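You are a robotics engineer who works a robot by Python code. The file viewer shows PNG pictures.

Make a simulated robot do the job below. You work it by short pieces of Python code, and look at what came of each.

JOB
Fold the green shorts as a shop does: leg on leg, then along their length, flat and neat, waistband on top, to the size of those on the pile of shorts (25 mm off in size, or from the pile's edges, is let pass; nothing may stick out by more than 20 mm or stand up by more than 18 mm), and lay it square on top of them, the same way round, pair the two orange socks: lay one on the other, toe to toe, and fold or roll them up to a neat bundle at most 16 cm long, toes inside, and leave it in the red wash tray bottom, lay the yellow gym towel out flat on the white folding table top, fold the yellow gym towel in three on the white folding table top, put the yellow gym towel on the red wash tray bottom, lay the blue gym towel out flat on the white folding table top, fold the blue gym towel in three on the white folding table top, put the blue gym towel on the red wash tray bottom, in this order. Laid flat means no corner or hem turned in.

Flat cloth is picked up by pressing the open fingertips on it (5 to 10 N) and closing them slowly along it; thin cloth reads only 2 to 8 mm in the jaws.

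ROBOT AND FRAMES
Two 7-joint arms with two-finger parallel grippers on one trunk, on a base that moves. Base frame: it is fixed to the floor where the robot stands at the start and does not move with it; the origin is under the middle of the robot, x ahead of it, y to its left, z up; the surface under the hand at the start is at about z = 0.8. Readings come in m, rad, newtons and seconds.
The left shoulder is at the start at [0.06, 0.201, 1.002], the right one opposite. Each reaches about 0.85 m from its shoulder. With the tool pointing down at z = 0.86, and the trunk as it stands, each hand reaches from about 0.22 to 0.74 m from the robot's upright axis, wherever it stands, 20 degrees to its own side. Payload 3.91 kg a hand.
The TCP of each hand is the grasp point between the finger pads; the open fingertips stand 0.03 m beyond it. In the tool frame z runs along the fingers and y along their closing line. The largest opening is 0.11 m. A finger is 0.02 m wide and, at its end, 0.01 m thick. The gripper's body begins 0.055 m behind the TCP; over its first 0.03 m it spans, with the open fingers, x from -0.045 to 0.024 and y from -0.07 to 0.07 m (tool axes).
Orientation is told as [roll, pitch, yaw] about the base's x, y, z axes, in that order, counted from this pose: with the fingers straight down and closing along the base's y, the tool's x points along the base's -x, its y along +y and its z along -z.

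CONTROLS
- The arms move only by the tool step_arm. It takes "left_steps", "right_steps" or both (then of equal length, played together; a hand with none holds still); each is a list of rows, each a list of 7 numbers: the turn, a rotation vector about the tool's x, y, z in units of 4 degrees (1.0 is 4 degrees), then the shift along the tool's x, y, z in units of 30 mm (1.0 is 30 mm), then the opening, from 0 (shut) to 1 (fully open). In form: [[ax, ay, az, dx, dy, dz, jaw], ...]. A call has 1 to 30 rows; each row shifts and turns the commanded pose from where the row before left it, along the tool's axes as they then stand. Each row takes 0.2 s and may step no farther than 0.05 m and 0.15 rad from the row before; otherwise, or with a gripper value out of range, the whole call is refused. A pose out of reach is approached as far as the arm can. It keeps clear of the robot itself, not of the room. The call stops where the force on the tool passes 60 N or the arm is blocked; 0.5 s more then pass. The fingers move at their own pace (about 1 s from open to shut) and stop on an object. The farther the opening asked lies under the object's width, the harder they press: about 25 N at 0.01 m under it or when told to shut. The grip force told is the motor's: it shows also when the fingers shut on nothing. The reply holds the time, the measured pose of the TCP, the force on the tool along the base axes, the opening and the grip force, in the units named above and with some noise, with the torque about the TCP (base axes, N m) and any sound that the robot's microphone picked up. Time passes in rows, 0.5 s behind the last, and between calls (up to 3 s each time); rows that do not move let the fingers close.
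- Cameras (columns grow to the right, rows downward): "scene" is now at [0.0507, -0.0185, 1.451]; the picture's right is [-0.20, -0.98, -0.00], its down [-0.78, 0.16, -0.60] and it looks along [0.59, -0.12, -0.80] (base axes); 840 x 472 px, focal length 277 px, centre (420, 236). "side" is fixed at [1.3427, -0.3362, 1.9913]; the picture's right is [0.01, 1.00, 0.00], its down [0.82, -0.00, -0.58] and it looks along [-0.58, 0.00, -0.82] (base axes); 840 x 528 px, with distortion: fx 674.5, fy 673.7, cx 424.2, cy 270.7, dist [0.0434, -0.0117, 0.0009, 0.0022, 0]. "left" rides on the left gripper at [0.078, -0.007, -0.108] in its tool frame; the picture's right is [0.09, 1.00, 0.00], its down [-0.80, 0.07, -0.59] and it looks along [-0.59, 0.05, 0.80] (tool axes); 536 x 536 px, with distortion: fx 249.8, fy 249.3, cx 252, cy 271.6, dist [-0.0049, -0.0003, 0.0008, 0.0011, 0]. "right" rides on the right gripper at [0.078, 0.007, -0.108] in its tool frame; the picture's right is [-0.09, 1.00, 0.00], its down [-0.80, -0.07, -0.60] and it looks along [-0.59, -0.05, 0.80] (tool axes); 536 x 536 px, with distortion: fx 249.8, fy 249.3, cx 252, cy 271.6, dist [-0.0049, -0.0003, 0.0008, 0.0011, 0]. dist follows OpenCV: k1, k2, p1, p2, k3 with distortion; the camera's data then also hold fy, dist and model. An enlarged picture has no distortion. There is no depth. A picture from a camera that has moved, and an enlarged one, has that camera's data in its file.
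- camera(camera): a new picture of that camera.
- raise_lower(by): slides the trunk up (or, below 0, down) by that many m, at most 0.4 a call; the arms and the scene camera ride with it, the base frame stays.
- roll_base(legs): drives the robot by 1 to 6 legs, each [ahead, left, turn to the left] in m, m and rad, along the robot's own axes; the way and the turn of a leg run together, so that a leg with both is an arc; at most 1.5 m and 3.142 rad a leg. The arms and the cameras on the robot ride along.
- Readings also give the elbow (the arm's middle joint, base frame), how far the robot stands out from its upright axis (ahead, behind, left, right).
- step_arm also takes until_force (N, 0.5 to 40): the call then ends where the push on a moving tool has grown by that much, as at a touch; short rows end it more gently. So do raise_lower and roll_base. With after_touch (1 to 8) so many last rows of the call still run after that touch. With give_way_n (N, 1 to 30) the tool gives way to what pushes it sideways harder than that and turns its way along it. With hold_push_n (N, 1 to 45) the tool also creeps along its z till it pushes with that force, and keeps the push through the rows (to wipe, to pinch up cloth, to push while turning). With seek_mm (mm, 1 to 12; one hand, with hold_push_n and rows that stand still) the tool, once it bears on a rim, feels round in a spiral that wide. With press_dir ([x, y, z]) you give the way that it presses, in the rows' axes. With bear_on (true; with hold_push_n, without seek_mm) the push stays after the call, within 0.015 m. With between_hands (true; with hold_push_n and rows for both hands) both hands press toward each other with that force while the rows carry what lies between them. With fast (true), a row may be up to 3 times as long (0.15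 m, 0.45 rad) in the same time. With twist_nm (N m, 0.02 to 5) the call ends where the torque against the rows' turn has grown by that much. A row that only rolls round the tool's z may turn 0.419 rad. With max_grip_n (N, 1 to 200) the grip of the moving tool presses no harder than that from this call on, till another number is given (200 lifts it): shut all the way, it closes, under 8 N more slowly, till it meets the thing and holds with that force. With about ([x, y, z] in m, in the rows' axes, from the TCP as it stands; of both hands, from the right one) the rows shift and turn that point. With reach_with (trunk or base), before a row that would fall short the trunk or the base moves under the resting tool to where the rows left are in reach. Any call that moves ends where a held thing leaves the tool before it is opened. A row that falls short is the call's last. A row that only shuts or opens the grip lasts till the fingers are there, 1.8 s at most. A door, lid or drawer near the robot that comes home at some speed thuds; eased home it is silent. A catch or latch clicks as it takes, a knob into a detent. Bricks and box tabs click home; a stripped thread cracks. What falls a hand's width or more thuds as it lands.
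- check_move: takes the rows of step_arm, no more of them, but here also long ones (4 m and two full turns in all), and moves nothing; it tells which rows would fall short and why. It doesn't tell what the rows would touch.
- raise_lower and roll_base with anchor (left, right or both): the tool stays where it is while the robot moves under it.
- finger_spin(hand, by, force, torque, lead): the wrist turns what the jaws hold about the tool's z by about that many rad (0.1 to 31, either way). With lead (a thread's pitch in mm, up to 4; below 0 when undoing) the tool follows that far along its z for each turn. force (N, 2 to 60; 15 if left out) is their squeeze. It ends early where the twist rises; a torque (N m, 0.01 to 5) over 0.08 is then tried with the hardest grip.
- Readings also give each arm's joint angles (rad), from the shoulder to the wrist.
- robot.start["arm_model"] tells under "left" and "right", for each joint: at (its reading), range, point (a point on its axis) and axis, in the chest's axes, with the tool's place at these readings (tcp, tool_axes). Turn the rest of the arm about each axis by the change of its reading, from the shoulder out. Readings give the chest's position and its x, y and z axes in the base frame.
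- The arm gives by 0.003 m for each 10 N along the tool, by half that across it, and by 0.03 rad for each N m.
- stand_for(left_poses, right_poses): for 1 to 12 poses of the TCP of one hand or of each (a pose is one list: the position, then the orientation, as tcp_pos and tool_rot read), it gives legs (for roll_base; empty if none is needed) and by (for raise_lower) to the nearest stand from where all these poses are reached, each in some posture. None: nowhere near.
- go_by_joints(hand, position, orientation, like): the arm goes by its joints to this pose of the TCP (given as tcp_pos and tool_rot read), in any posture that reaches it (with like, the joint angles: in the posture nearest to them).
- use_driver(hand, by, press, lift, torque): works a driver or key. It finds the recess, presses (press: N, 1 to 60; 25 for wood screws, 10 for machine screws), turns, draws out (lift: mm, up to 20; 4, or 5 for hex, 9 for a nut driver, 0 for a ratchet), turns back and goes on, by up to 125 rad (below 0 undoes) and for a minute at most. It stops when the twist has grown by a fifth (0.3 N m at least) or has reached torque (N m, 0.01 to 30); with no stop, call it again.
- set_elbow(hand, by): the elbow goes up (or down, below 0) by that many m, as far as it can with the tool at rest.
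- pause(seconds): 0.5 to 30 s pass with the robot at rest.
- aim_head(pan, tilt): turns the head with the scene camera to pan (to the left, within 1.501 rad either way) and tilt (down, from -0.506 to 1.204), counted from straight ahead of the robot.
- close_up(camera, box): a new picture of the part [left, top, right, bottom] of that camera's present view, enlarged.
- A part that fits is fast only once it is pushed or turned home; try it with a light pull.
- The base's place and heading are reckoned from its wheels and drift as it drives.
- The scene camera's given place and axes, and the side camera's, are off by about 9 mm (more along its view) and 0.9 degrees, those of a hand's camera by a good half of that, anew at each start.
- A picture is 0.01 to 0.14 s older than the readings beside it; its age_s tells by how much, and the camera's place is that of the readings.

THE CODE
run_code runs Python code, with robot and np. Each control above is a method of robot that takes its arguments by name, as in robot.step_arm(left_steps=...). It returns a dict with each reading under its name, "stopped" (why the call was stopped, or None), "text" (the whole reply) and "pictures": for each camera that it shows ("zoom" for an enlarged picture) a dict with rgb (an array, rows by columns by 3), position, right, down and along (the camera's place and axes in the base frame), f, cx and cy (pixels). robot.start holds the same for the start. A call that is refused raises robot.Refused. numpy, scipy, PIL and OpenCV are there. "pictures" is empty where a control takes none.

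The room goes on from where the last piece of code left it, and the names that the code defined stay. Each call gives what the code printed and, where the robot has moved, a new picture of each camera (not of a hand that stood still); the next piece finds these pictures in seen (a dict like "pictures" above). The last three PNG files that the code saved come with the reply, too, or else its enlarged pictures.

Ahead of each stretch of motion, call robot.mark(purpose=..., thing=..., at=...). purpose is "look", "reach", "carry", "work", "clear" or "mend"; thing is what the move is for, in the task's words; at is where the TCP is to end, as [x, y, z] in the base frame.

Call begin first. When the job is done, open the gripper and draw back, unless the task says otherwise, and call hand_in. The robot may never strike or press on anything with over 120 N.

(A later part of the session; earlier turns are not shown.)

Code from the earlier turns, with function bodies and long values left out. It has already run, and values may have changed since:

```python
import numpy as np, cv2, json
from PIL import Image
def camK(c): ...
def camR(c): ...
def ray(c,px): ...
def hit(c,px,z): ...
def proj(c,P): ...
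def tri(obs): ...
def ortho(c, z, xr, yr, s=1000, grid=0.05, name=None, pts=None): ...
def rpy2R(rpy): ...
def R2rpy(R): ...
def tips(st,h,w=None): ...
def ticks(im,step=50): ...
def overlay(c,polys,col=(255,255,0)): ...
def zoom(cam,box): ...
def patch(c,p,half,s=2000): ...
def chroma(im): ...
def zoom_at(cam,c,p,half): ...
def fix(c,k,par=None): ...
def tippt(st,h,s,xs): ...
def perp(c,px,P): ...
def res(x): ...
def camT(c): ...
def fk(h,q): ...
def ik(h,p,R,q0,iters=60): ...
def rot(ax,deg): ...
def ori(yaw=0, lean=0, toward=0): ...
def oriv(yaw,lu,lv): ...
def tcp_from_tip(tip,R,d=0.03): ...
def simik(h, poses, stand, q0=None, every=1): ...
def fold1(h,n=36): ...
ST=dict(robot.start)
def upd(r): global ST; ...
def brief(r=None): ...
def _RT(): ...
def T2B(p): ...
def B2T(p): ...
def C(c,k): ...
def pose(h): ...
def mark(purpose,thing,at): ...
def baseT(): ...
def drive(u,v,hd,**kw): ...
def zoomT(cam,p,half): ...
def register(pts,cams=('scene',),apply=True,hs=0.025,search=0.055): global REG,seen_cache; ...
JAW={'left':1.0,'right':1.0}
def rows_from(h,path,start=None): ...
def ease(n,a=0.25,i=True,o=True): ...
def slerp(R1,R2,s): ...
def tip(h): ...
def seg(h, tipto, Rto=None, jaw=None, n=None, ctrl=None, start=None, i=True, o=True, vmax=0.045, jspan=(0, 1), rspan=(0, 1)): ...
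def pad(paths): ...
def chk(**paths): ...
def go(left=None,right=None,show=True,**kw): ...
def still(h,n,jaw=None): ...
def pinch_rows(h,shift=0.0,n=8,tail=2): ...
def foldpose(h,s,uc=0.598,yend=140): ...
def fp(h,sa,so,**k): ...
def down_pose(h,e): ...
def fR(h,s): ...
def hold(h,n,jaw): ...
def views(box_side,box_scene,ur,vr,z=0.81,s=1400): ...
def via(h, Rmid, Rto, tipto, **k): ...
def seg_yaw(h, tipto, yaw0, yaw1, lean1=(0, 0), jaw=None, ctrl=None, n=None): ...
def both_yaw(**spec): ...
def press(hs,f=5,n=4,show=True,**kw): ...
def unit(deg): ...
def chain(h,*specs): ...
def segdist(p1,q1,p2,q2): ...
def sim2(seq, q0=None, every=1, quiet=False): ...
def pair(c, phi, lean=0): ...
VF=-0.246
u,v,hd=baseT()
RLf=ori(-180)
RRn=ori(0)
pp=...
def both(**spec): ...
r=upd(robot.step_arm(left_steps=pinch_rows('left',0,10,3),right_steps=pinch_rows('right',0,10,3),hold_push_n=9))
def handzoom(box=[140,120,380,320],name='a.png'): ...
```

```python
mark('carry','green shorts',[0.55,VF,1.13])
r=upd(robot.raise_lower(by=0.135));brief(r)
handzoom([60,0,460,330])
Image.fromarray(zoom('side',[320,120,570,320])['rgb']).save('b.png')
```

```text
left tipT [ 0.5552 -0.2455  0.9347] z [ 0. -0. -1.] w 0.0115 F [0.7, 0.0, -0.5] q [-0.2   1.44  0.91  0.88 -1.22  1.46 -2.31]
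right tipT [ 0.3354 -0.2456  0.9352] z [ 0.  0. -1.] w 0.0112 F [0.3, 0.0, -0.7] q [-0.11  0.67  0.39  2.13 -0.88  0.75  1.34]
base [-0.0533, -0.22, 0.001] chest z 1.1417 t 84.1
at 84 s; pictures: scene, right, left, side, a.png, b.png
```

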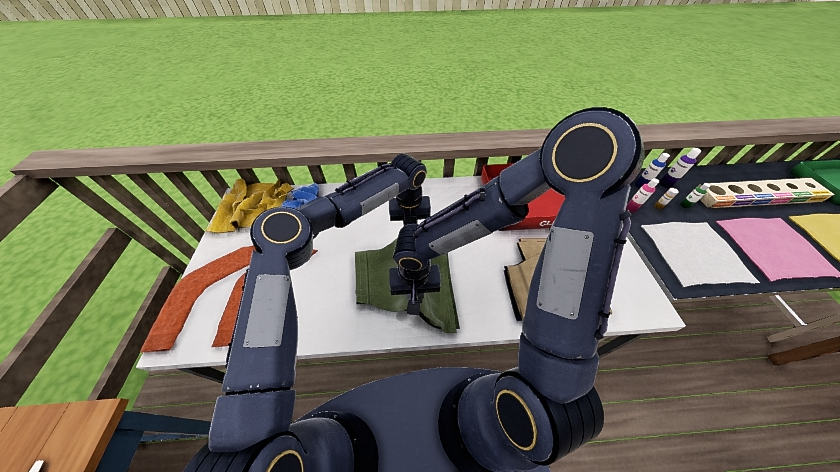

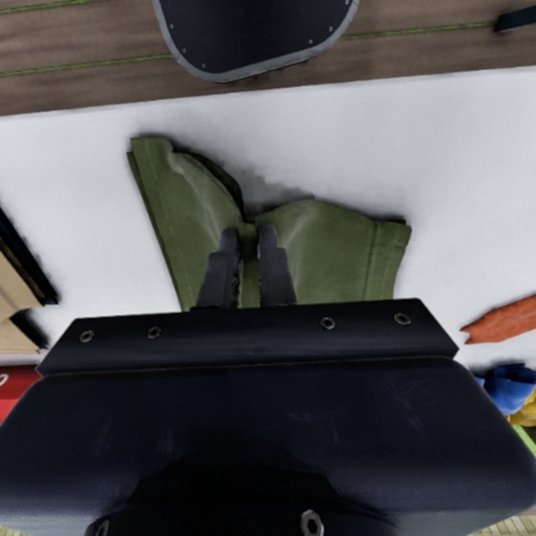

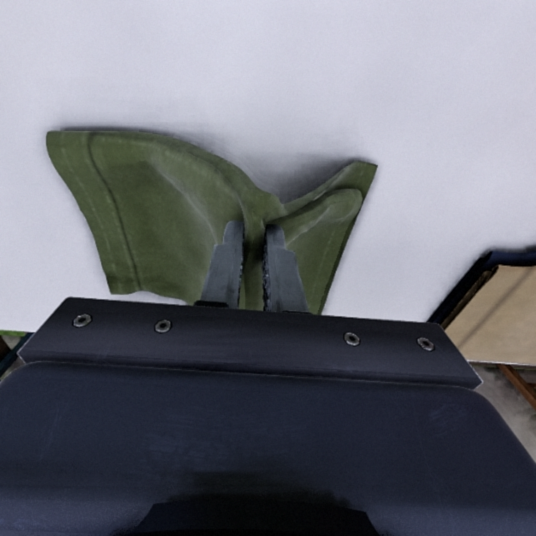

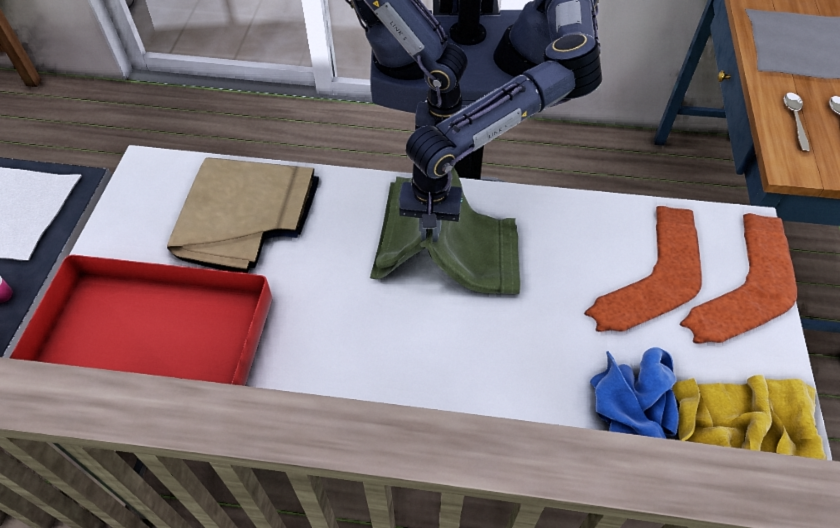

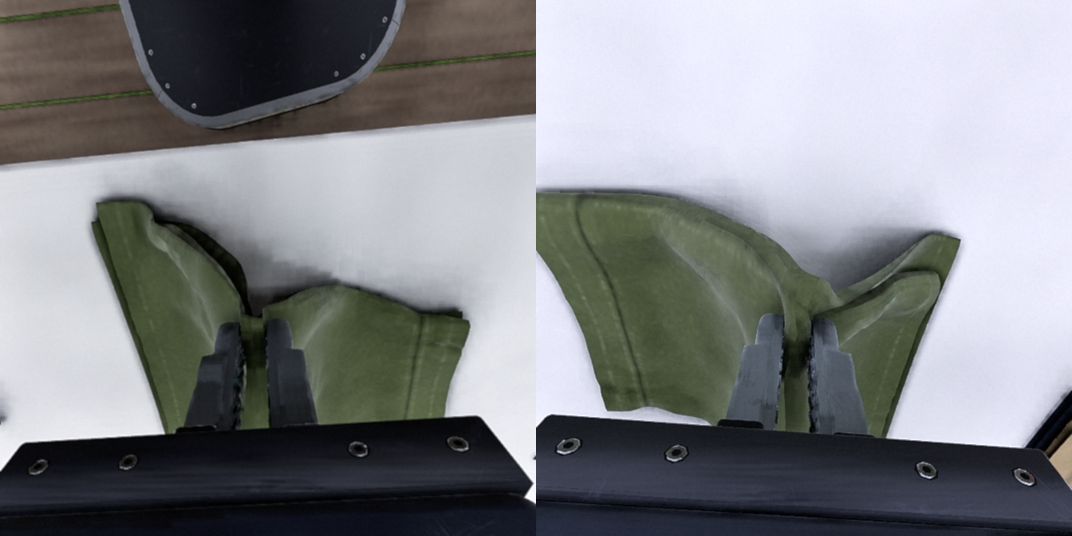

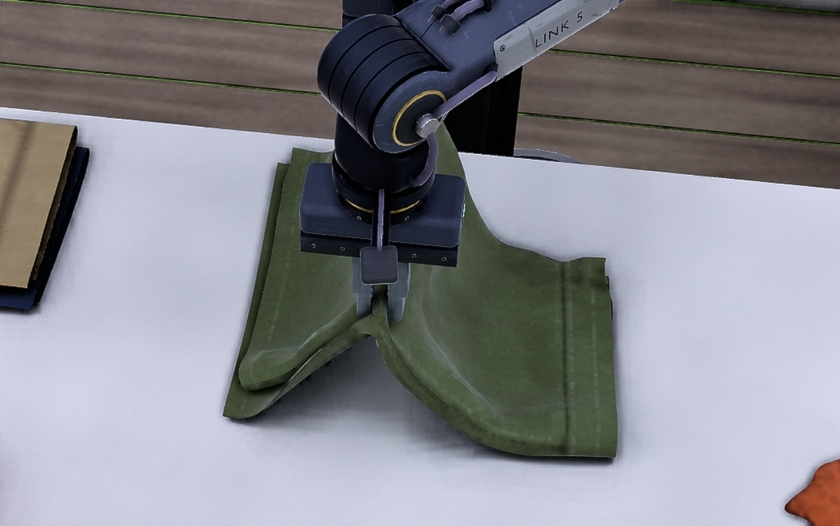

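```python
SEP=0.2205
def pairpath(L): return {'left':[(*x[0],0.0) for x in L],'right':[(*x[1],0.0) for x in L]}
c0=(tip('left')+tip('right'))/2
L=[]
N=42
for i,s in enumerate(ease(N,a=0.15)):
    k=np.clip(s/0.3,0,1);k=k*(2-k) 
    c=c0+np.array([-0.025*np.clip(s/0.5,0,1),0,(1.125-c0[2])*k])
    f=np.clip((s-0.18)/0.82,0,1);f=f if f>0.1 else f*f/0.1*0.5+f*0.5
    L.append(pair(c,180*f))
pp=pairpath(L)
rr=np.array(rows_from('left',pp['left']));print(np.radians(np.linalg.norm(rr[:,:3],axis=1).max()*4),np.linalg.norm(rr[:,3:6],axis=1).max()*0.03)
chk(**pp)
q=sim2([((*baseT(),1.1417),*x) for x in L],every=8)
```

```text
0.12854065501601783 0.024236397398438254
42 rows: every row is in reach
0 L [-0.2   1.43  0.9   0.86 -1.2   1.47 -2.33] R [-0.11  0.67  0.41  2.1  -0.85  0.78  1.32] err 0.000 0.000 clear 0.16
8 L [-0.35  1.22  0.82  0.7  -1.    1.69 -2.42] R [-0.09  0.35  0.61  1.96 -0.5   1.18  1.09] err 0.000 0.000 clear 0.15
16 L [-0.26  0.88  0.57  1.07 -0.69  1.56 -1.68] R [ 0.18  0.16  0.66  1.92 -0.43  1.28 -0.02] err 0.000 0.000 clear 0.22
24 L [-0.3   0.55  0.36  1.51 -0.48  1.36 -0.83] R [ 0.29  0.33  0.67  1.69 -0.54  1.35 -0.99] err 0.000 0.000 clear 0.22
32 L [-0.56  0.42  0.23  1.73 -0.36  1.27  0.16] R [ 0.17  0.63  0.69  1.35 -0.7   1.49 -1.79] err 0.000 0.000 clear 0.22
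40 L [-0.79  0.5   0.13  1.68 -0.29  1.26  0.89] R [ 0.02  0.79  0.71  1.16 -0.77  1.57 -2.32] err 0.000 0.000 clear 0.16
41 L [-0.79  0.51  0.12  1.67 -0.29  1.26  0.9 ] R [ 0.02  0.79  0.71  1.16 -0.77  1.57 -2.33] err 0.000 0.000 clear 0.16
at 84 s; pictures: scene, side
```

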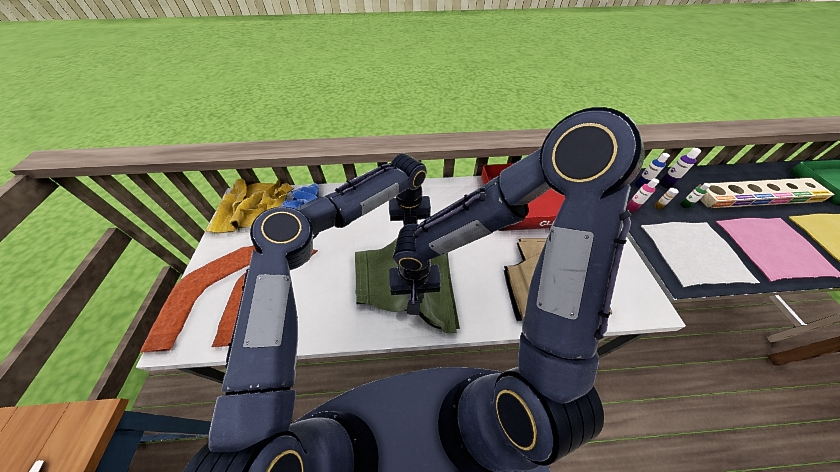

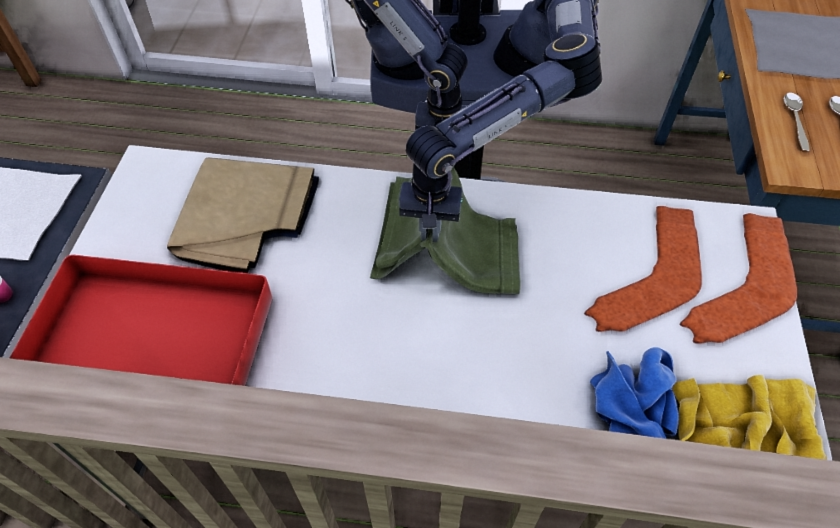

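```python
def pair2(c,phi,lean=0,sep=0.145,vl=(10,10)):
    # phi=0: right hand far (yaw 180), left near (yaw 0); phi<0 turns clockwise; lean>0: fingers toward world -v side of the pair's plane after the half turn
    Rz=rot([0,0,1],phi);out=[]
    for s,y,l in((-1,0,vl[0]),(1,180,vl[1])):
        R=Rz@rot([1,0,0],lean)@ori(y,l,0 if s<0 else 180);out.append((tcp_from_tip(np.array(c)+Rz@np.array([s*sep/2,0,0]),R),R))
    return out
ZC=1.1417
q00={'left':np.array([-0.2,0.6,0.4,1.9,-0.6,0.9,0.9]),'right':np.array([0,1.1,0.7,1,-0.9,1.4,-2.3])}
for st in[(0.02,-0.10,8),(0.02,-0.15,15)]:
    print('pick',st)
    q=sim2([((*st,ZC),*pair2([0.50,-0.008,z],0)) for z in(0.86,0.81)],q0=q00)
st=(0.02,-0.10,8,ZC)
print('lift')
q=sim2([(st,*pair2([0.50-0.09*s,-0.008-0.10*s,0.81+0.5*s],0,0)) for s in np.linspace(0,1,9)],q0=q,every=4)
print('turn')
q=sim2([(st,*pair2([0.41,-0.11,1.31],-ph,0)) for ph in np.linspace(0,180,13)],q0=q,every=4)
for st in[(0.0,-0.55,-10,ZC),(-0.02,-0.48,-20,ZC),(0.02,-0.6,0,ZC)]:
    print(st)
    S=[(-0.58,1.31,30),(-0.66,1.25,25),(-0.74,1.17,20),(-0.82,1.09,15),(-0.74,1.02,20),(-0.66,0.93,25),(-0.58,0.84,30)]
    sim2([(st,*pair2([0.392,v,z],-180,l)) for v,z,l in S],q0=q,every=3)
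print(pair2([0.39,-0.6,1],-180,30)[0][1][:,2])
```

```text
pick (0.02, -0.1, 8)
0 L [-0.39  0.92  0.02  1.98 -1.1   0.43  1.29] R [-0.06  1.41  0.64  0.93 -0.92  1.34 -2.25] err 0.000 0.000 clear 0.16
1 L [-0.46  1.07 -0.11  1.94 -1.23  0.29  1.45] R [-0.04  1.5   0.61  0.89 -0.95  1.28 -2.27] err 0.000 0.000 clear 0.16
pick (0.02, -0.15, 15)
0 L [-0.32  0.93  0.08  1.93 -1.09  0.46  1.11] R [-0.02  1.39  0.63  0.92 -0.9   1.33 -2.19] err 0.000 0.000 clear 0.16
1 L [-0.38  1.07 -0.04  1.89 -1.21  0.33  1.25] R [-0.01  1.49  0.6   0.88 -0.93  1.26 -2.2 ] err 0.000 0.000 clear 0.16
lift
0 L [-0.47  1.07 -0.12  1.94 -1.22  0.28  1.44] R [-0.04  1.5   0.61  0.89 -0.95  1.28 -2.27] err 0.000 0.000 clear 0.16
4 L [-0.45  0.49  0.37  1.94 -0.65  0.97  1.06] R [-0.01  0.96  0.77  1.19 -0.76  1.58 -2.19] err 0.000 0.000 clear 0.16
8 L [-0.72  0.39  0.48  1.29 -0.46  1.74  1.  ] R [-0.49  0.64  0.07  0.72 -0.25  1.99 -2.5 ] err 0.000 0.040 clear 0.12
turn
0 L [-0.74  0.39  0.46  1.28 -0.46  1.74  0.99] R [-0.52  0.63 -0.01  0.73 -0.21  1.99 -2.53] err 0.000 0.037 clear 0.11
1 L [-0.66  0.33  0.48  1.33 -0.42  1.7   0.68] R [-0.52  0.56 -0.08  0.82 -0.15  1.99 -2.32] err 0.000 0.016 clear 0.15
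4 L [-0.43  0.31  0.51  1.29 -0.32  1.69 -0.29] R [-0.59  0.29 -0.23  1.14 -0.09  1.84 -1.6 ] err 0.000 0.000 clear 0.16
8 L [-0.42  0.63  0.52  0.85 -0.38  1.95 -1.42] R [-0.84  0.01 -0.22  1.48 -0.23  1.68 -0.33] err 0.000 0.000 clear 0.16
9 L [-0.63  0.71  0.09  0.68 -0.17  1.99 -1.81] R [-0.89 -0.01 -0.18  1.52 -0.28  1.68  0.02] err 0.009 0.000 clear 0.16
10 L [-0.7   0.85 -0.07  0.46 -0.09  1.99 -2.12] R [-0.93  0.01 -0.13  1.53 -0.31  1.68  0.36] err 0.052 0.000 clear 0.16
11 L [-0.72  1.05 -0.08  0.08 -0.11  1.99 -2.39] R [-0.97  0.05 -0.1   1.52 -0.34  1.7   0.69] err 0.136 0.000 clear 0.13
12 L [-0.74  1.18 -0.1   0.05 -0.12  1.99 -2.65] R [-1.    0.12 -0.09  1.48 -0.36  1.73  0.99] err 0.130 0.000 clear 0.08
(0.0, -0.55, -10, 1.1417)
0 L [-0.34  0.43  0.03  1.04  0.2   1.69 -2.61] R [-1.25  0.55 -0.18  1.19 -0.57  1.98  0.72] err 0.000 0.000 clear 0.11
3 L [-0.61  1.1   0.1   0.79 -0.06  1.39 -2.28] R [-0.85  0.07 -0.49  2.15 -0.69  1.03  0.52] err 0.000 0.000 clear 0.16
6 L [ 0.33  1.07  0.44  1.68 -0.37  0.57 -2.76] R [-1.15  1.27 -0.22  1.82 -0.64  0.77  1.37] err 0.000 0.000 clear 0.16
(-0.02, -0.48, -20, 1.1417)
0 L [-0.32  0.43 -0.02  1.01  0.2   1.63 -2.52] R [-1.14  0.52 -0.07  1.21 -0.66  1.9   0.56] err 0.000 0.000 clear 0.13
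3 L [-0.55  1.21  0.03  0.53 -0.03  1.49 -2.24] R [-0.59  0.24 -0.34  1.95 -0.63  0.94  0.22] err 0.000 0.000 clear 0.16
6 L [ 0.33  1.05  0.38  1.66 -0.27  0.51 -2.73] R [-1.09  1.26 -0.23  1.83 -0.83  0.71  1.32] err 0.000 0.000 clear 0.16
(0.02, -0.6, 0, 1.1417)
0 L [-0.38  0.48  0.07  1.    0.2   1.74 -2.68] R [-1.54  0.64 -0.7   1.18 -0.33  1.99  0.7 ] err 0.000 0.000 clear 0.10
3 L [-0.69  1.08  0.17  0.89 -0.09  1.36 -2.33] R [-1.45 -0.15 -0.92  2.29 -0.78  1.24  0.87] err 0.000 0.000 clear 0.16
6 L [ 0.27  1.13  0.48  1.65 -0.44  0.65 -2.78] R [-1.35  1.34 -0.45  1.81 -0.15  0.74  1.14] err 0.000 0.000 clear 0.14
[-0.1736 -0.4924 -0.8529]
at 84 s; pictures: none, as the robot has not moved
```

```python
for st,ln,cu,cv in[((0.0,-0.13,8,ZC),45,0.42,-0.10),((0.0,-0.15,5,ZC),55,0.43,-0.10)]:
    print(st,ln)
    q=sim2([(st,*pair2([0.50,-0.008,z],0)) for z in(0.86,0.81)],q0=q00)
    print('lift')
    q=sim2([(st,*pair2([0.50+(cu-0.5)*s,-0.008+(cv+0.05)*s,0.81+0.5*s],0,ln*s)) for s in np.linspace(0,1,9)],q0=q,every=4)
    print('turn')
    q=sim2([(st,*pair2([cu+0.06*np.sin(np.radians(ph))-0.03*ph/180,cv+0.04-0.2*ph/180,1.31],-ph,ln)) for ph in np.linspace(0,180,13)],q0=q,every=3)
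    st2=(-0.01,-0.47,-12,ZC)
    S=[(-0.58,1.31,ln),(-0.66,1.25,40),(-0.74,1.17,35),(-0.82,1.09,30),(-0.74,1.02,30),(-0.66,0.93,30),(-0.58,0.84,30)]
    print('lay')
    sim2([(st2,*pair2([0.392,v,z],-180,l)) for v,z,l in S],q0=q,every=3)
```

```text
(0.0, -0.13, 8, 1.1417) 45
0 L [-0.28  0.91  0.04  1.94 -1.08  0.45  1.16] R [-0.15  1.52  0.64  0.67 -0.9   1.43 -2.33] err 0.000 0.000 clear 0.16
1 L [-0.34  1.05 -0.08  1.9  -1.19  0.32  1.3 ] R [-0.14  1.61  0.62  0.62 -0.92  1.37 -2.36] err 0.000 0.000 clear 0.16
lift
0 L [-0.34  1.05 -0.08  1.9  -1.19  0.31  1.29] R [-0.14  1.61  0.62  0.62 -0.92  1.37 -2.36] err 0.000 0.000 clear 0.16
4 L [-0.64  0.6   0.17  1.82 -0.8   1.25  1.05] R [ 0.14  1.06  0.97  1.17 -0.71  1.35 -2.28] err 0.000 0.000 clear 0.16
8 L [-1.34  0.62 -0.45  1.24 -0.68  1.98  0.54] R [ 0.26  0.81  1.35  1.02 -0.44  1.53 -2.26] err 0.000 0.000 clear 0.16
turn
0 L [-1.4   0.65 -0.55  1.24 -0.64  1.96  0.51] R [ 0.27  0.81  1.36  1.02 -0.44  1.54 -2.26] err 0.000 0.000 clear 0.16
3 L [-1.44  0.35 -0.5   1.55 -0.83  1.41  0.03] R [ 0.89  0.34  1.49  1.52 -0.35  1.03 -1.79] err 0.000 0.000 clear 0.16
6 L [-1.14  0.2  -0.38  1.62 -0.55  0.86 -0.87] R [ 1.52  0.29  2.3   1.81 -0.98  1.16 -0.65] err 0.000 0.000 clear 0.16
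9 L [-0.66  0.39 -0.06  1.33  0.22  0.96 -2.1 ] R [ 1.16  0.09  2.14  1.83 -1.07  1.73  0.19] err 0.000 0.000 clear 0.16
12 L [-0.54  0.83  0.3   0.74  0.27  1.52 -2.57] R [ 1.21 -0.57  1.68  1.63 -0.52  1.83  0.38] err 0.000 0.000 clear 0.13
lay
0 L [-0.18  0.47  0.28  1.12  0.3   1.41 -2.61] R [ 1.37 -0.8   1.91  1.36 -0.35  1.73  0.18] err 0.000 0.000 clear 0.13
3 L [-0.54  1.19  0.27  0.71 -0.06  1.2  -2.31] R [ 1.69 -0.49  1.71  2.14 -0.52  0.74  0.15] err 0.000 0.000 clear 0.16
6 L [ 0.18  1.16  0.43  1.56 -0.38  0.56 -2.62] R [ 1.73 -1.41  2.44  1.97  0.12  0.46  0.61] err 0.000 0.000 clear 0.16
(0.0, -0.15, 5, 1.1417) 55
0 L [-0.22  0.85 -0.    1.99 -1.11  0.41  1.15] R [-0.29  1.63  0.65  0.44 -0.9   1.5  -2.4 ] err 0.000 0.000 clear 0.16
1 L [-0.29  1.   -0.15  1.96 -1.25  0.25  1.32] R [-0.29  1.74  0.64  0.35 -0.9   1.45 -2.45] err 0.000 0.000 clear 0.15
lift
0 L [-0.29  1.   -0.15  1.96 -1.25  0.25  1.32] R [-0.3   1.74  0.63  0.35 -0.9   1.45 -2.45] err 0.000 0.000 clear 0.15
4 L [-0.64  0.59  0.1   1.86 -0.84  1.28  1.06] R [ 0.07  1.14  0.99  1.09 -0.7   1.32 -2.33] err 0.000 0.000 clear 0.16
8 L [-1.38  0.65 -0.58  1.33 -0.77  1.97  0.49] R [ 0.24  0.93  1.43  1.03 -0.45  1.4  -2.3 ] err 0.000 0.000 clear 0.16
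turn
0 L [-1.45  0.69 -0.7   1.33 -0.72  1.94  0.45] R [ 0.25  0.94  1.45  1.03 -0.46  1.41 -2.3 ] err 0.000 0.000 clear 0.16
3 L [-1.56  0.33 -0.64  1.69 -1.    1.38  0.11] R [ 0.83  0.46  1.54  1.6  -0.48  0.81 -1.73] err 0.000 0.000 clear 0.16
6 L [-1.3   0.09 -0.58  1.8  -0.83  0.68 -0.67] R [ 1.47  0.22  2.25  1.91 -1.14  0.95 -0.5 ] err 0.000 0.000 clear 0.16
9 L [-0.68  0.27 -0.25  1.52  0.49  0.78 -2.4 ] R [ 1.11 -0.18  1.98  1.85 -1.04  1.49  0.17] err 0.000 0.000 clear 0.16
12 L [-0.43  0.71  0.18  0.96  0.52  1.4  -2.77] R [ 1.33 -0.81  1.72  1.57 -0.48  1.78  0.25] err 0.000 0.000 clear 0.11
lay
0 L [-0.15  0.41  0.19  1.26  0.53  1.31 -2.8 ] R [ 1.34 -0.93  1.84  1.39 -0.39  1.71  0.12] err 0.000 0.000 clear 0.12
3 L [-0.56  1.19  0.19  0.71  0.02  1.2  -2.34] R [ 1.68 -0.53  1.68  2.14 -0.46  0.72  0.1 ] err 0.000 0.000 clear 0.16
6 L [ 0.16  1.15  0.4   1.56 -0.32  0.55 -2.66] R [ 1.72 -1.42  2.43  1.97  0.15  0.46  0.58] err 0.000 0.000 clear 0.15
at 84 s; pictures: none, as the robot has not moved
```

```python
mark('work','green shorts',[0.555,VF,0.845])
pp=both(left=dict(tipto=[0.555,VF+0.005,0.875],Rto=RLf,n=8),right=dict(tipto=[0.335,VF+0.005,0.875],Rto=RRn,n=8))
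chk(**pp)
r=go(**pp)
Image.fromarray(zoom('side',[320,140,570,320])['rgb']).save('b.png')
```

```text
8 rows: every row is in reach
left tipT [ 0.5559 -0.2409  0.8757] z [ 0. -0. -1.] w 0.0115 F [0.4, -0.2, 0.1] q [-0.16  1.52  0.85  0.89 -1.25  1.35 -2.31]
right tipT [ 0.3347 -0.2408  0.8756] z [ 0.  0. -1.] w 0.0112 F [0.1, 0.5, 0.0] q [-0.18  0.84  0.24  2.12 -1.05  0.59  1.49]
base [-0.0533, -0.22, 0.001] chest z 1.1418 t 86.3
  left miss mm [0.9 0.2 0.7] deg 0.2
  right miss mm [-0.3  0.1  0.6] deg 0.2
at 86 s; pictures: scene, right, left, side, b.png
```

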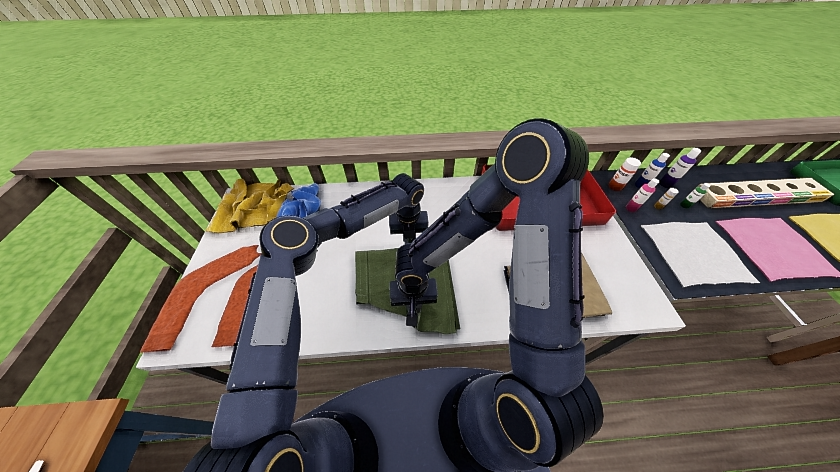

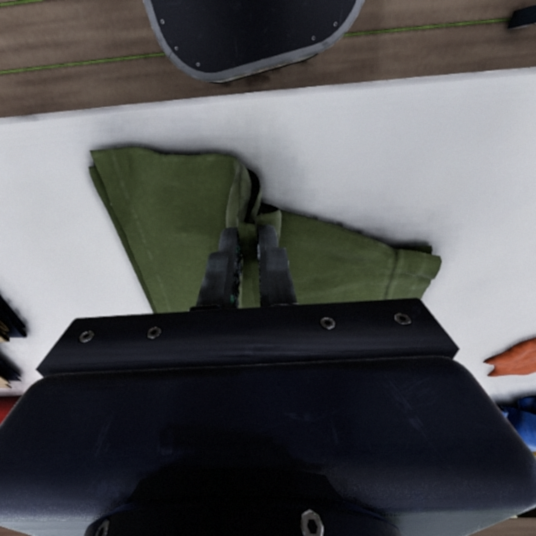

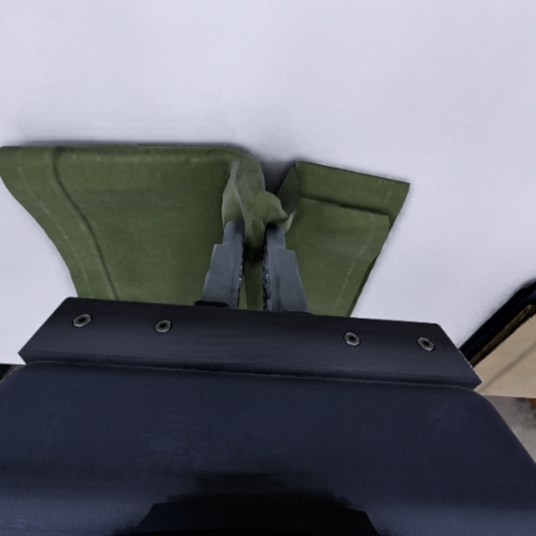

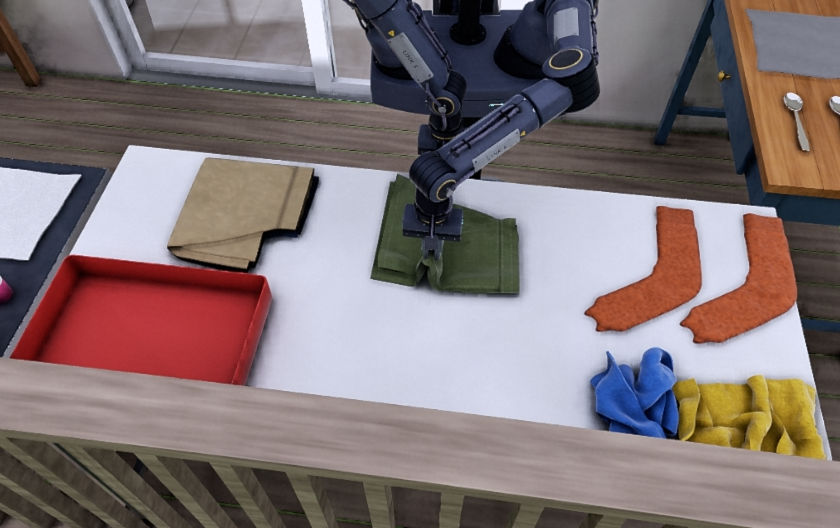

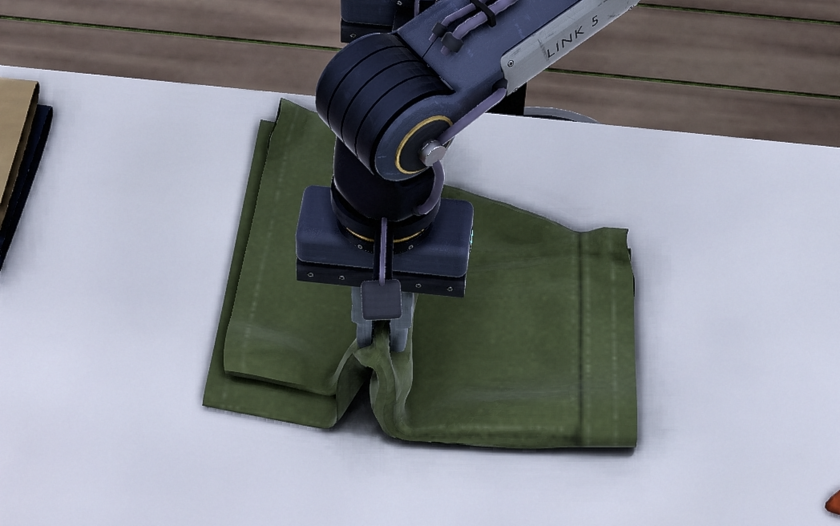

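```python
def pair3(c,lean=0,sep=0.145,vl=(5,12)):
    # left near (yaw 0), right far (yaw 180); lean>0: fingers toward +v
    return pair2(c,0,lean,sep,vl)
c0=(tip('left')+tip('right'))/2
L=[]
for i,s in enumerate(ease(44,a=0.15)):
    k=np.clip(s/0.36,0,1);k=k*(2-k)
    f=np.clip((s-0.24)/0.76,0,1);f=f if f>0.1 else f*f/0.1*0.5+f*0.5
    c=c0+np.array([-0.02*np.clip(s/0.5,0,1),0.02*f,(1.12-c0[2])*k])
    L.append(pair(c,172.9*f))
q=sim2([((*baseT(),ZC),*x) for x in L],every=22)
st=(-0.03,-0.50,15,ZC)
print('lay down')
q=sim2([(st,*pair([0.43,-0.51+0.235*s,1.06-0.235*s],180,0)) for s in np.linspace(0,1,9)],q0=q,every=4)
print('pinch')
q=sim2([(st,*pair3([0.385,-0.49,z])) for z in (0.86,0.81)],q0=q)
print('lift')
q=sim2([(st,*pair3([0.39,-0.49+0.08*s,0.81+0.47*s],25*s)) for s in np.linspace(0,1,9)],q0=q,every=4)
st=(-0.03,-0.76,15,ZC)
print('S')
S=[(-0.66,1.28,25),(-0.74,1.17,15),(-0.82,1.09,5),(-0.74,1.02,-5),(-0.66,0.93,-10),(-0.58,0.84,-15)]
q=sim2([(st,*pair3([0.392,v,z],l)) for v,z,l in S],q0=q)
```

```text
0 L [-0.16  1.5   0.84  0.88 -1.23  1.37 -2.33] R [-0.17  0.83  0.27  2.1  -1.01  0.63  1.46] err 0.000 0.000 clear 0.16
22 L [-0.22  0.73  0.47  1.28 -0.6   1.45 -1.37] R [ 0.22  0.23  0.65  1.85 -0.48  1.29 -0.39] err 0.000 0.000 clear 0.22
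43 L [-0.69  0.44  0.15  1.74 -0.32  1.24  0.72] R [-0.03  0.81  0.66  1.13 -0.75  1.56 -2.21] err 0.000 0.000 clear 0.18
lay down
0 L [-0.78  0.69  0.16  1.66 -0.35  1.11  0.86] R [ 0.19  0.77  0.66  1.31 -0.78  1.39 -2.3 ] err 0.000 0.000 clear 0.17
4 L [-0.54  0.73  0.03  1.96 -0.49  0.71  0.72] R [ 0.    1.13  0.59  1.16 -0.92  1.26 -2.11] err 0.000 0.000 clear 0.19
8 L [-0.26  0.93 -0.15  1.99 -0.69  0.36  0.56] R [-0.23  1.58  0.55  0.64 -0.96  1.24 -2.15] err 0.000 0.000 clear 0.19
pinch
0 L [-0.85  1.05 -0.1   1.9  -0.52  0.42  1.01] R [ 0.27  1.09  0.59  1.53 -0.91  1.11 -2.12] err 0.000 0.000 clear 0.15
1 L [-0.86  1.19 -0.15  1.87 -0.54  0.3   1.05] R [ 0.29  1.2   0.55  1.5  -0.97  1.04 -2.11] err 0.000 0.000 clear 0.15
lift
0 L [-0.85  1.19 -0.14  1.85 -0.55  0.32  1.04] R [ 0.29  1.21  0.56  1.48 -0.98  1.06 -2.12] err 0.000 0.000 clear 0.15
4 L [-0.94  0.66 -0.06  1.78 -0.47  1.09  0.89] R [ 0.34  0.86  0.93  1.46 -0.68  1.35 -2.19] err 0.000 0.000 clear 0.15
8 L [-1.1   0.52 -0.16  1.25 -0.53  1.86  0.6 ] R [ 0.11  0.73  1.08  0.93 -0.49  1.76 -2.19] err 0.000 0.000 clear 0.15
S
0 L [-1.12  0.51 -0.21  1.27 -0.52  1.84  0.57] R [ 0.07  0.75  1.05  0.89 -0.49  1.76 -2.19] err 0.000 0.000 clear 0.15
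1 L [-1.12  0.61 -0.17  1.46 -0.35  1.49  0.77] R [ 0.35  0.69  1.02  1.28 -0.53  1.61 -2.27] err 0.000 0.000 clear 0.15
2 L [-1.12  0.75 -0.11  1.51 -0.25  1.19  0.87] R [ 0.5   0.67  0.96  1.48 -0.65  1.54 -2.33] err 0.000 0.000 clear 0.15
3 L [-0.88  0.63 -0.11  1.88 -0.22  0.78  0.68] R [ 0.19  0.91  0.79  1.4  -0.8   1.53 -2.1 ] err 0.000 0.000 clear 0.15
4 L [-0.56  0.7  -0.11  2.07 -0.23  0.42  0.43] R [-0.02  1.2   0.66  1.19 -0.89  1.49 -2.  ] err 0.000 0.000 clear 0.15
5 L [-0.11  0.87 -0.03  2.07 -0.29  0.21  0.12] R [-0.24  1.56  0.57  0.73 -0.92  1.55 -2.04] err 0.000 0.000 clear 0.15
at 86 s; pictures: none, as the robot has not moved
```

```python
pp=pairpath(L)
rr=np.array(rows_from('left',pp['left']));print(np.radians(np.linalg.norm(rr[:,:3],axis=1).max()*4),np.linalg.norm(rr[:,3:6],axis=1).max()*0.03)
mark('carry','green shorts',pp['right'][-1][0])
r=go(left=pp['left'][:26],right=pp['right'][:26])
Image.fromarray(zoom('side',[280,60,620,320])['rgb']).save('b.png')
Image.fromarray(zoom('scene',[270,130,620,420])['rgb']).save('a.png')
```

```text
0.13658192086658053 0.027046068581330466
left tipT [ 0.4363 -0.1221  1.1189] z [ 0.01  0.   -1.  ] w 0.0072 F [0.4, -0.2, -2.0] q [ 0.05  0.75  0.92  1.46 -0.83  1.52 -0.83]
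right tipT [ 0.4133 -0.3406  1.1194] z [ 0. -0. -1.] w 0.0104 F [0.1, 0.1, -0.7] q [ 0.31  0.31  0.72  1.77 -0.55  1.32 -0.73]
base [-0.0533, -0.22, 0.001] chest z 1.1416 t 92.0
  left miss mm [-1.9 -0.5 -1.1] deg 0.4
  right miss mm [ 0.6  0.2 -0.6] deg 0.3
at 93 s; pictures: scene, right, left, side, b.png, a.png
```

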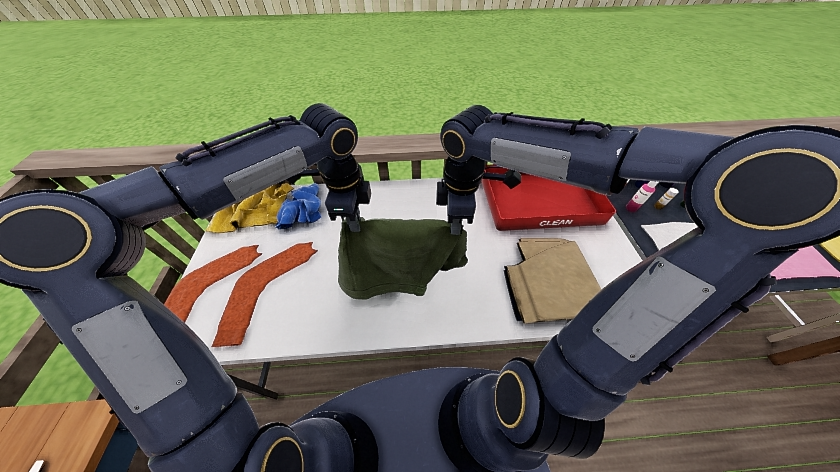

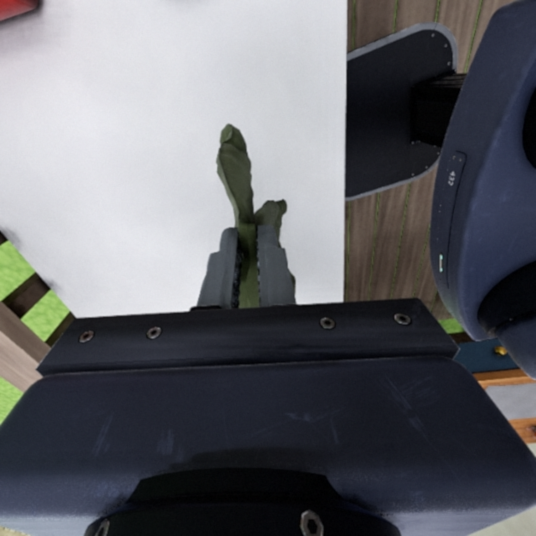

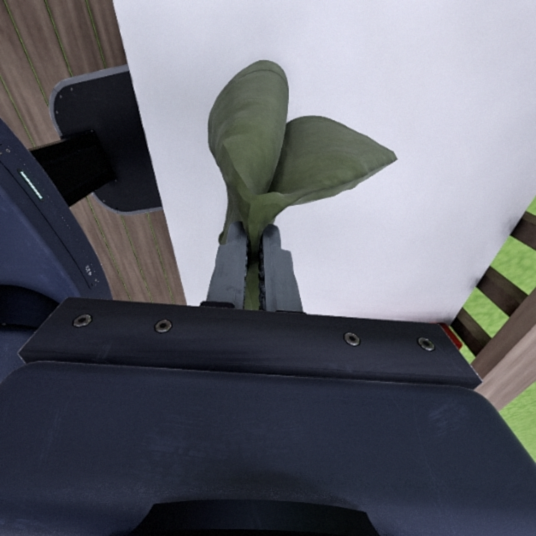

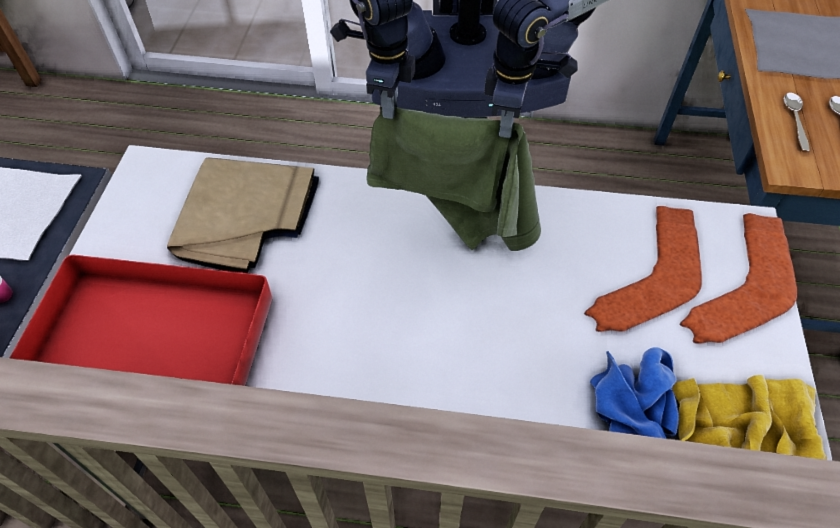

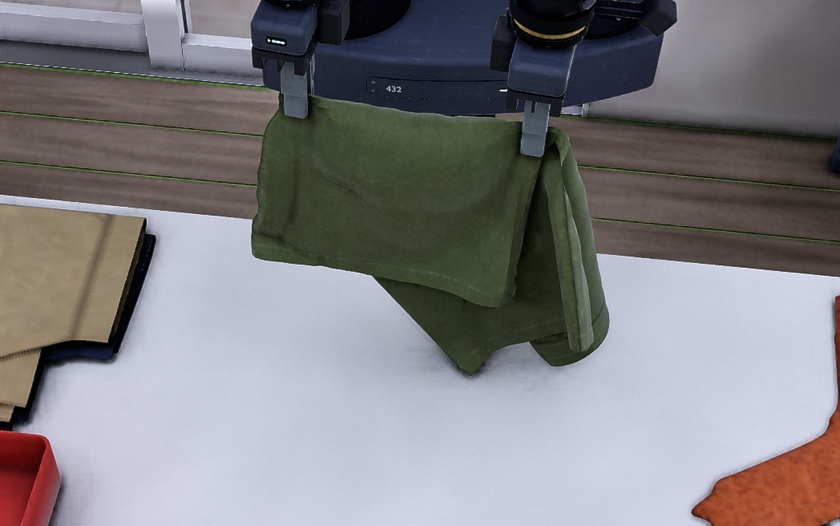

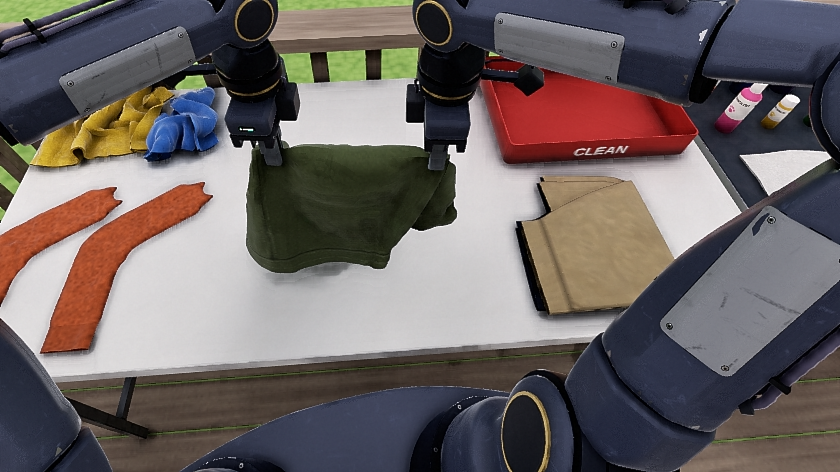

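```python
handzoom([130,30,420,320])
Image.fromarray(np.hstack([zoom('side',[440,100,560,260])['rgb'][:,180:660],zoom('side',[350,80,470,240])['rgb'][:,180:660]])).save('b.png')
Image.fromarray(zoom('scene',[320,200,500,310])['rgb']).save('c.png')
print(ST['left_gripper_force'],ST['right_gripper_force'])
```

```text
10.4 19.6
at 97 s; pictures: a.png, b.png, c.png
```

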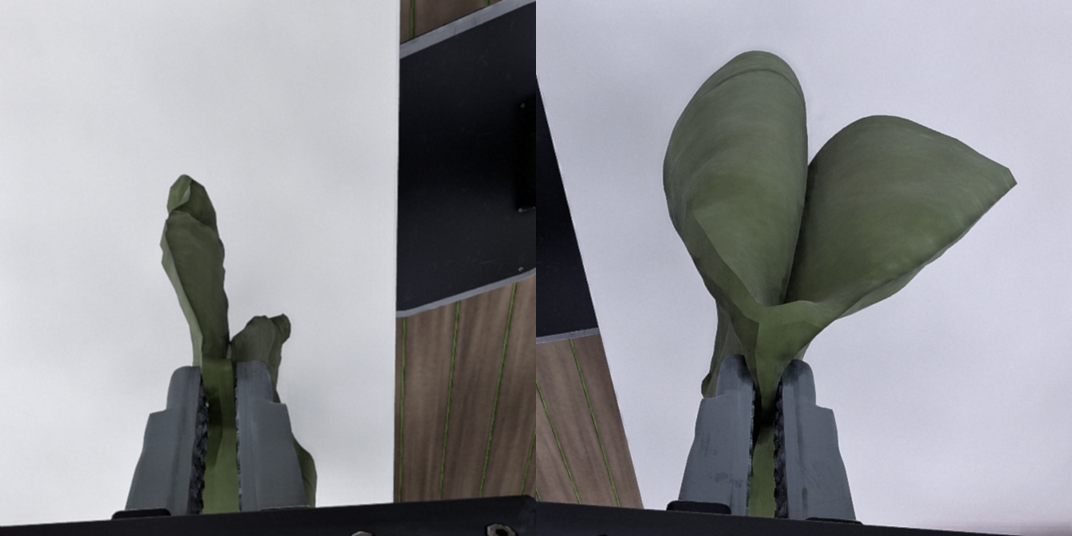

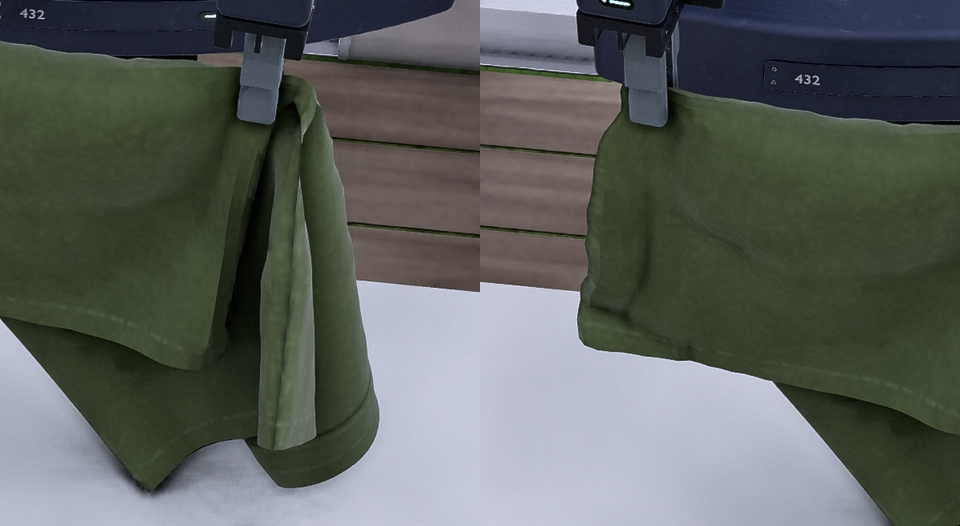

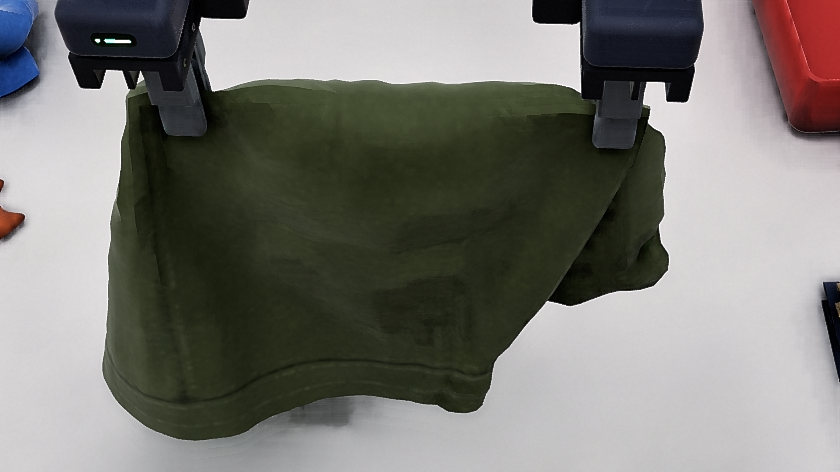

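```python
sdT=C(robot.camera(camera='side')['pictures']['side'],'side');scT=C(robot.camera(camera='scene')['pictures']['scene'],'scene')
lc=C(robot.camera(camera='left')['pictures']['left'],'left')
print('proj W outer corner',proj(sdT,[0.41,-0.27,0.875]),proj(scT,[0.41,-0.27,0.875]))
print('low corner on table',hit(sdT,[(473,250)],0.802),proj(scT,hit(sdT,[(473,250)],0.802)))
print('tri w/ scene waist corner',tri([(sdT,(473,250)),(scT,(423,296))]))
print('flare',tri([(sdT,(510,237)),(lc,(397,158))]))
print('cone',tri([(sdT,(535,240)),(lc,(265,60))]))
print(robot.pause(seconds=0.5)['text']) if False else None
```

```text
proj W outer corner [[426.6216 202.2913]] [[422.5676 284.7499]]
low corner on table [ 0.471  -0.1591  0.802 ] [[386.7279 280.6632]]
tri w/ scene waist corner (array([ 0.4324, -0.2165,  0.7546]), [0.0571, 0.0571])
flare (array([ 0.5785, -0.0988,  0.999 ]), [0.0066, 0.0066])
cone (array([ 0.4559, -0.0241,  0.8404]), [0.0054, 0.0054])
at 99 s; pictures: none, as the robot has not moved
```

```python
r=robot.camera(camera='right');print(r['text']);upd(r)
Image.fromarray(zoom('side',[400,130,560,270])['rgb']).save('b.png')
```

```text
taken
at 99 s; pictures: b.png
```

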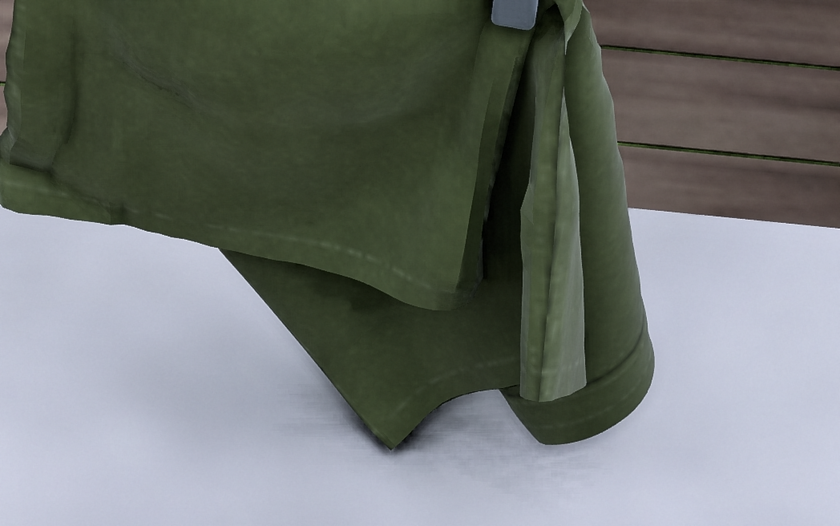

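```python
r=upd(robot.pause(seconds=0.5));print(r['text'])
rc=C(robot.camera(camera='right')['pictures']['right'],'right')
print('W lobes',[ (np.round(hit(rc,[p],z),3)) for p in[(270,203),(284,203)] for z in(0.87,0.92)])
print('hem lobe',[ (np.round(hit(rc,[(229,126)],z),3)) for z in(0.90,0.93)])
Image.fromarray(zoom('right',[200,110,320,240])['rgb']).save('a.png')
Image.fromarray(zoom('scene',[400,215,490,300])['rgb']).save('b.png')
```

```text
clock: 99.4
left_tcp_pos: [0.4146, -0.1756, 1.149]
left_tool_rot: [0.005, 0.004, -1.824]
left_wrist_force: [0.2, -0.2, -2.0]
left_mean force: [0.36, -0.29, -1.98]
left_torque: [0.02, 0.03, -0.01]
left_gripper_width: 0.0072
left_gripper_force: 9.1
left_joint angles: [0.051, 0.752, 0.925, 1.461, -0.827, 1.524, -0.84]
left_elbow: [0.238, 0.081, 1.365]
right_tcp_pos: [0.3616, -0.3885, 1.1495]
right_tool_rot: [-0.003, 0.003, 1.314]
right_wrist_force: [0.1, 0.3, -0.7]
right_mean force: [0.15, 0.32, -0.75]
right_torque: [-0.03, 0.0, 0.01]
right_gripper_width: 0.0104
right_gripper_force: 20.5
right_joint angles: [0.312, 0.311, 0.717, 1.775, -0.548, 1.314, -0.726]
right_elbow: [0.107, -0.558, 1.429]
trunk travel left (down, up): [-0.582, 0.008]
robot x, y, heading: [-0.0533, -0.22, 0.001]
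stands out: [0.53, 0.29, 0.38, 0.42]
chest position: [-0.0498, -0.2144, 1.1416]
chest axes: [[1.0, 0.0017, -0.0019], [-0.0017, 1.0, -0.0021], [0.0019, 0.0021, 1.0]]
head pan, tilt: [-0.201, 0.925]
stops so far: 1
W lobes [array([ 0.397, -0.265,  0.87 ]), array([ 0.397, -0.285,  0.92 ]), array([ 0.375, -0.261,  0.87 ]), array([ 0.378, -0.281,  0.92 ])]
hem lobe [array([ 0.432, -0.387,  0.9  ]), array([ 0.429, -0.389,  0.93 ])]
at 99 s; pictures: scene, side, a.png, b.png
```

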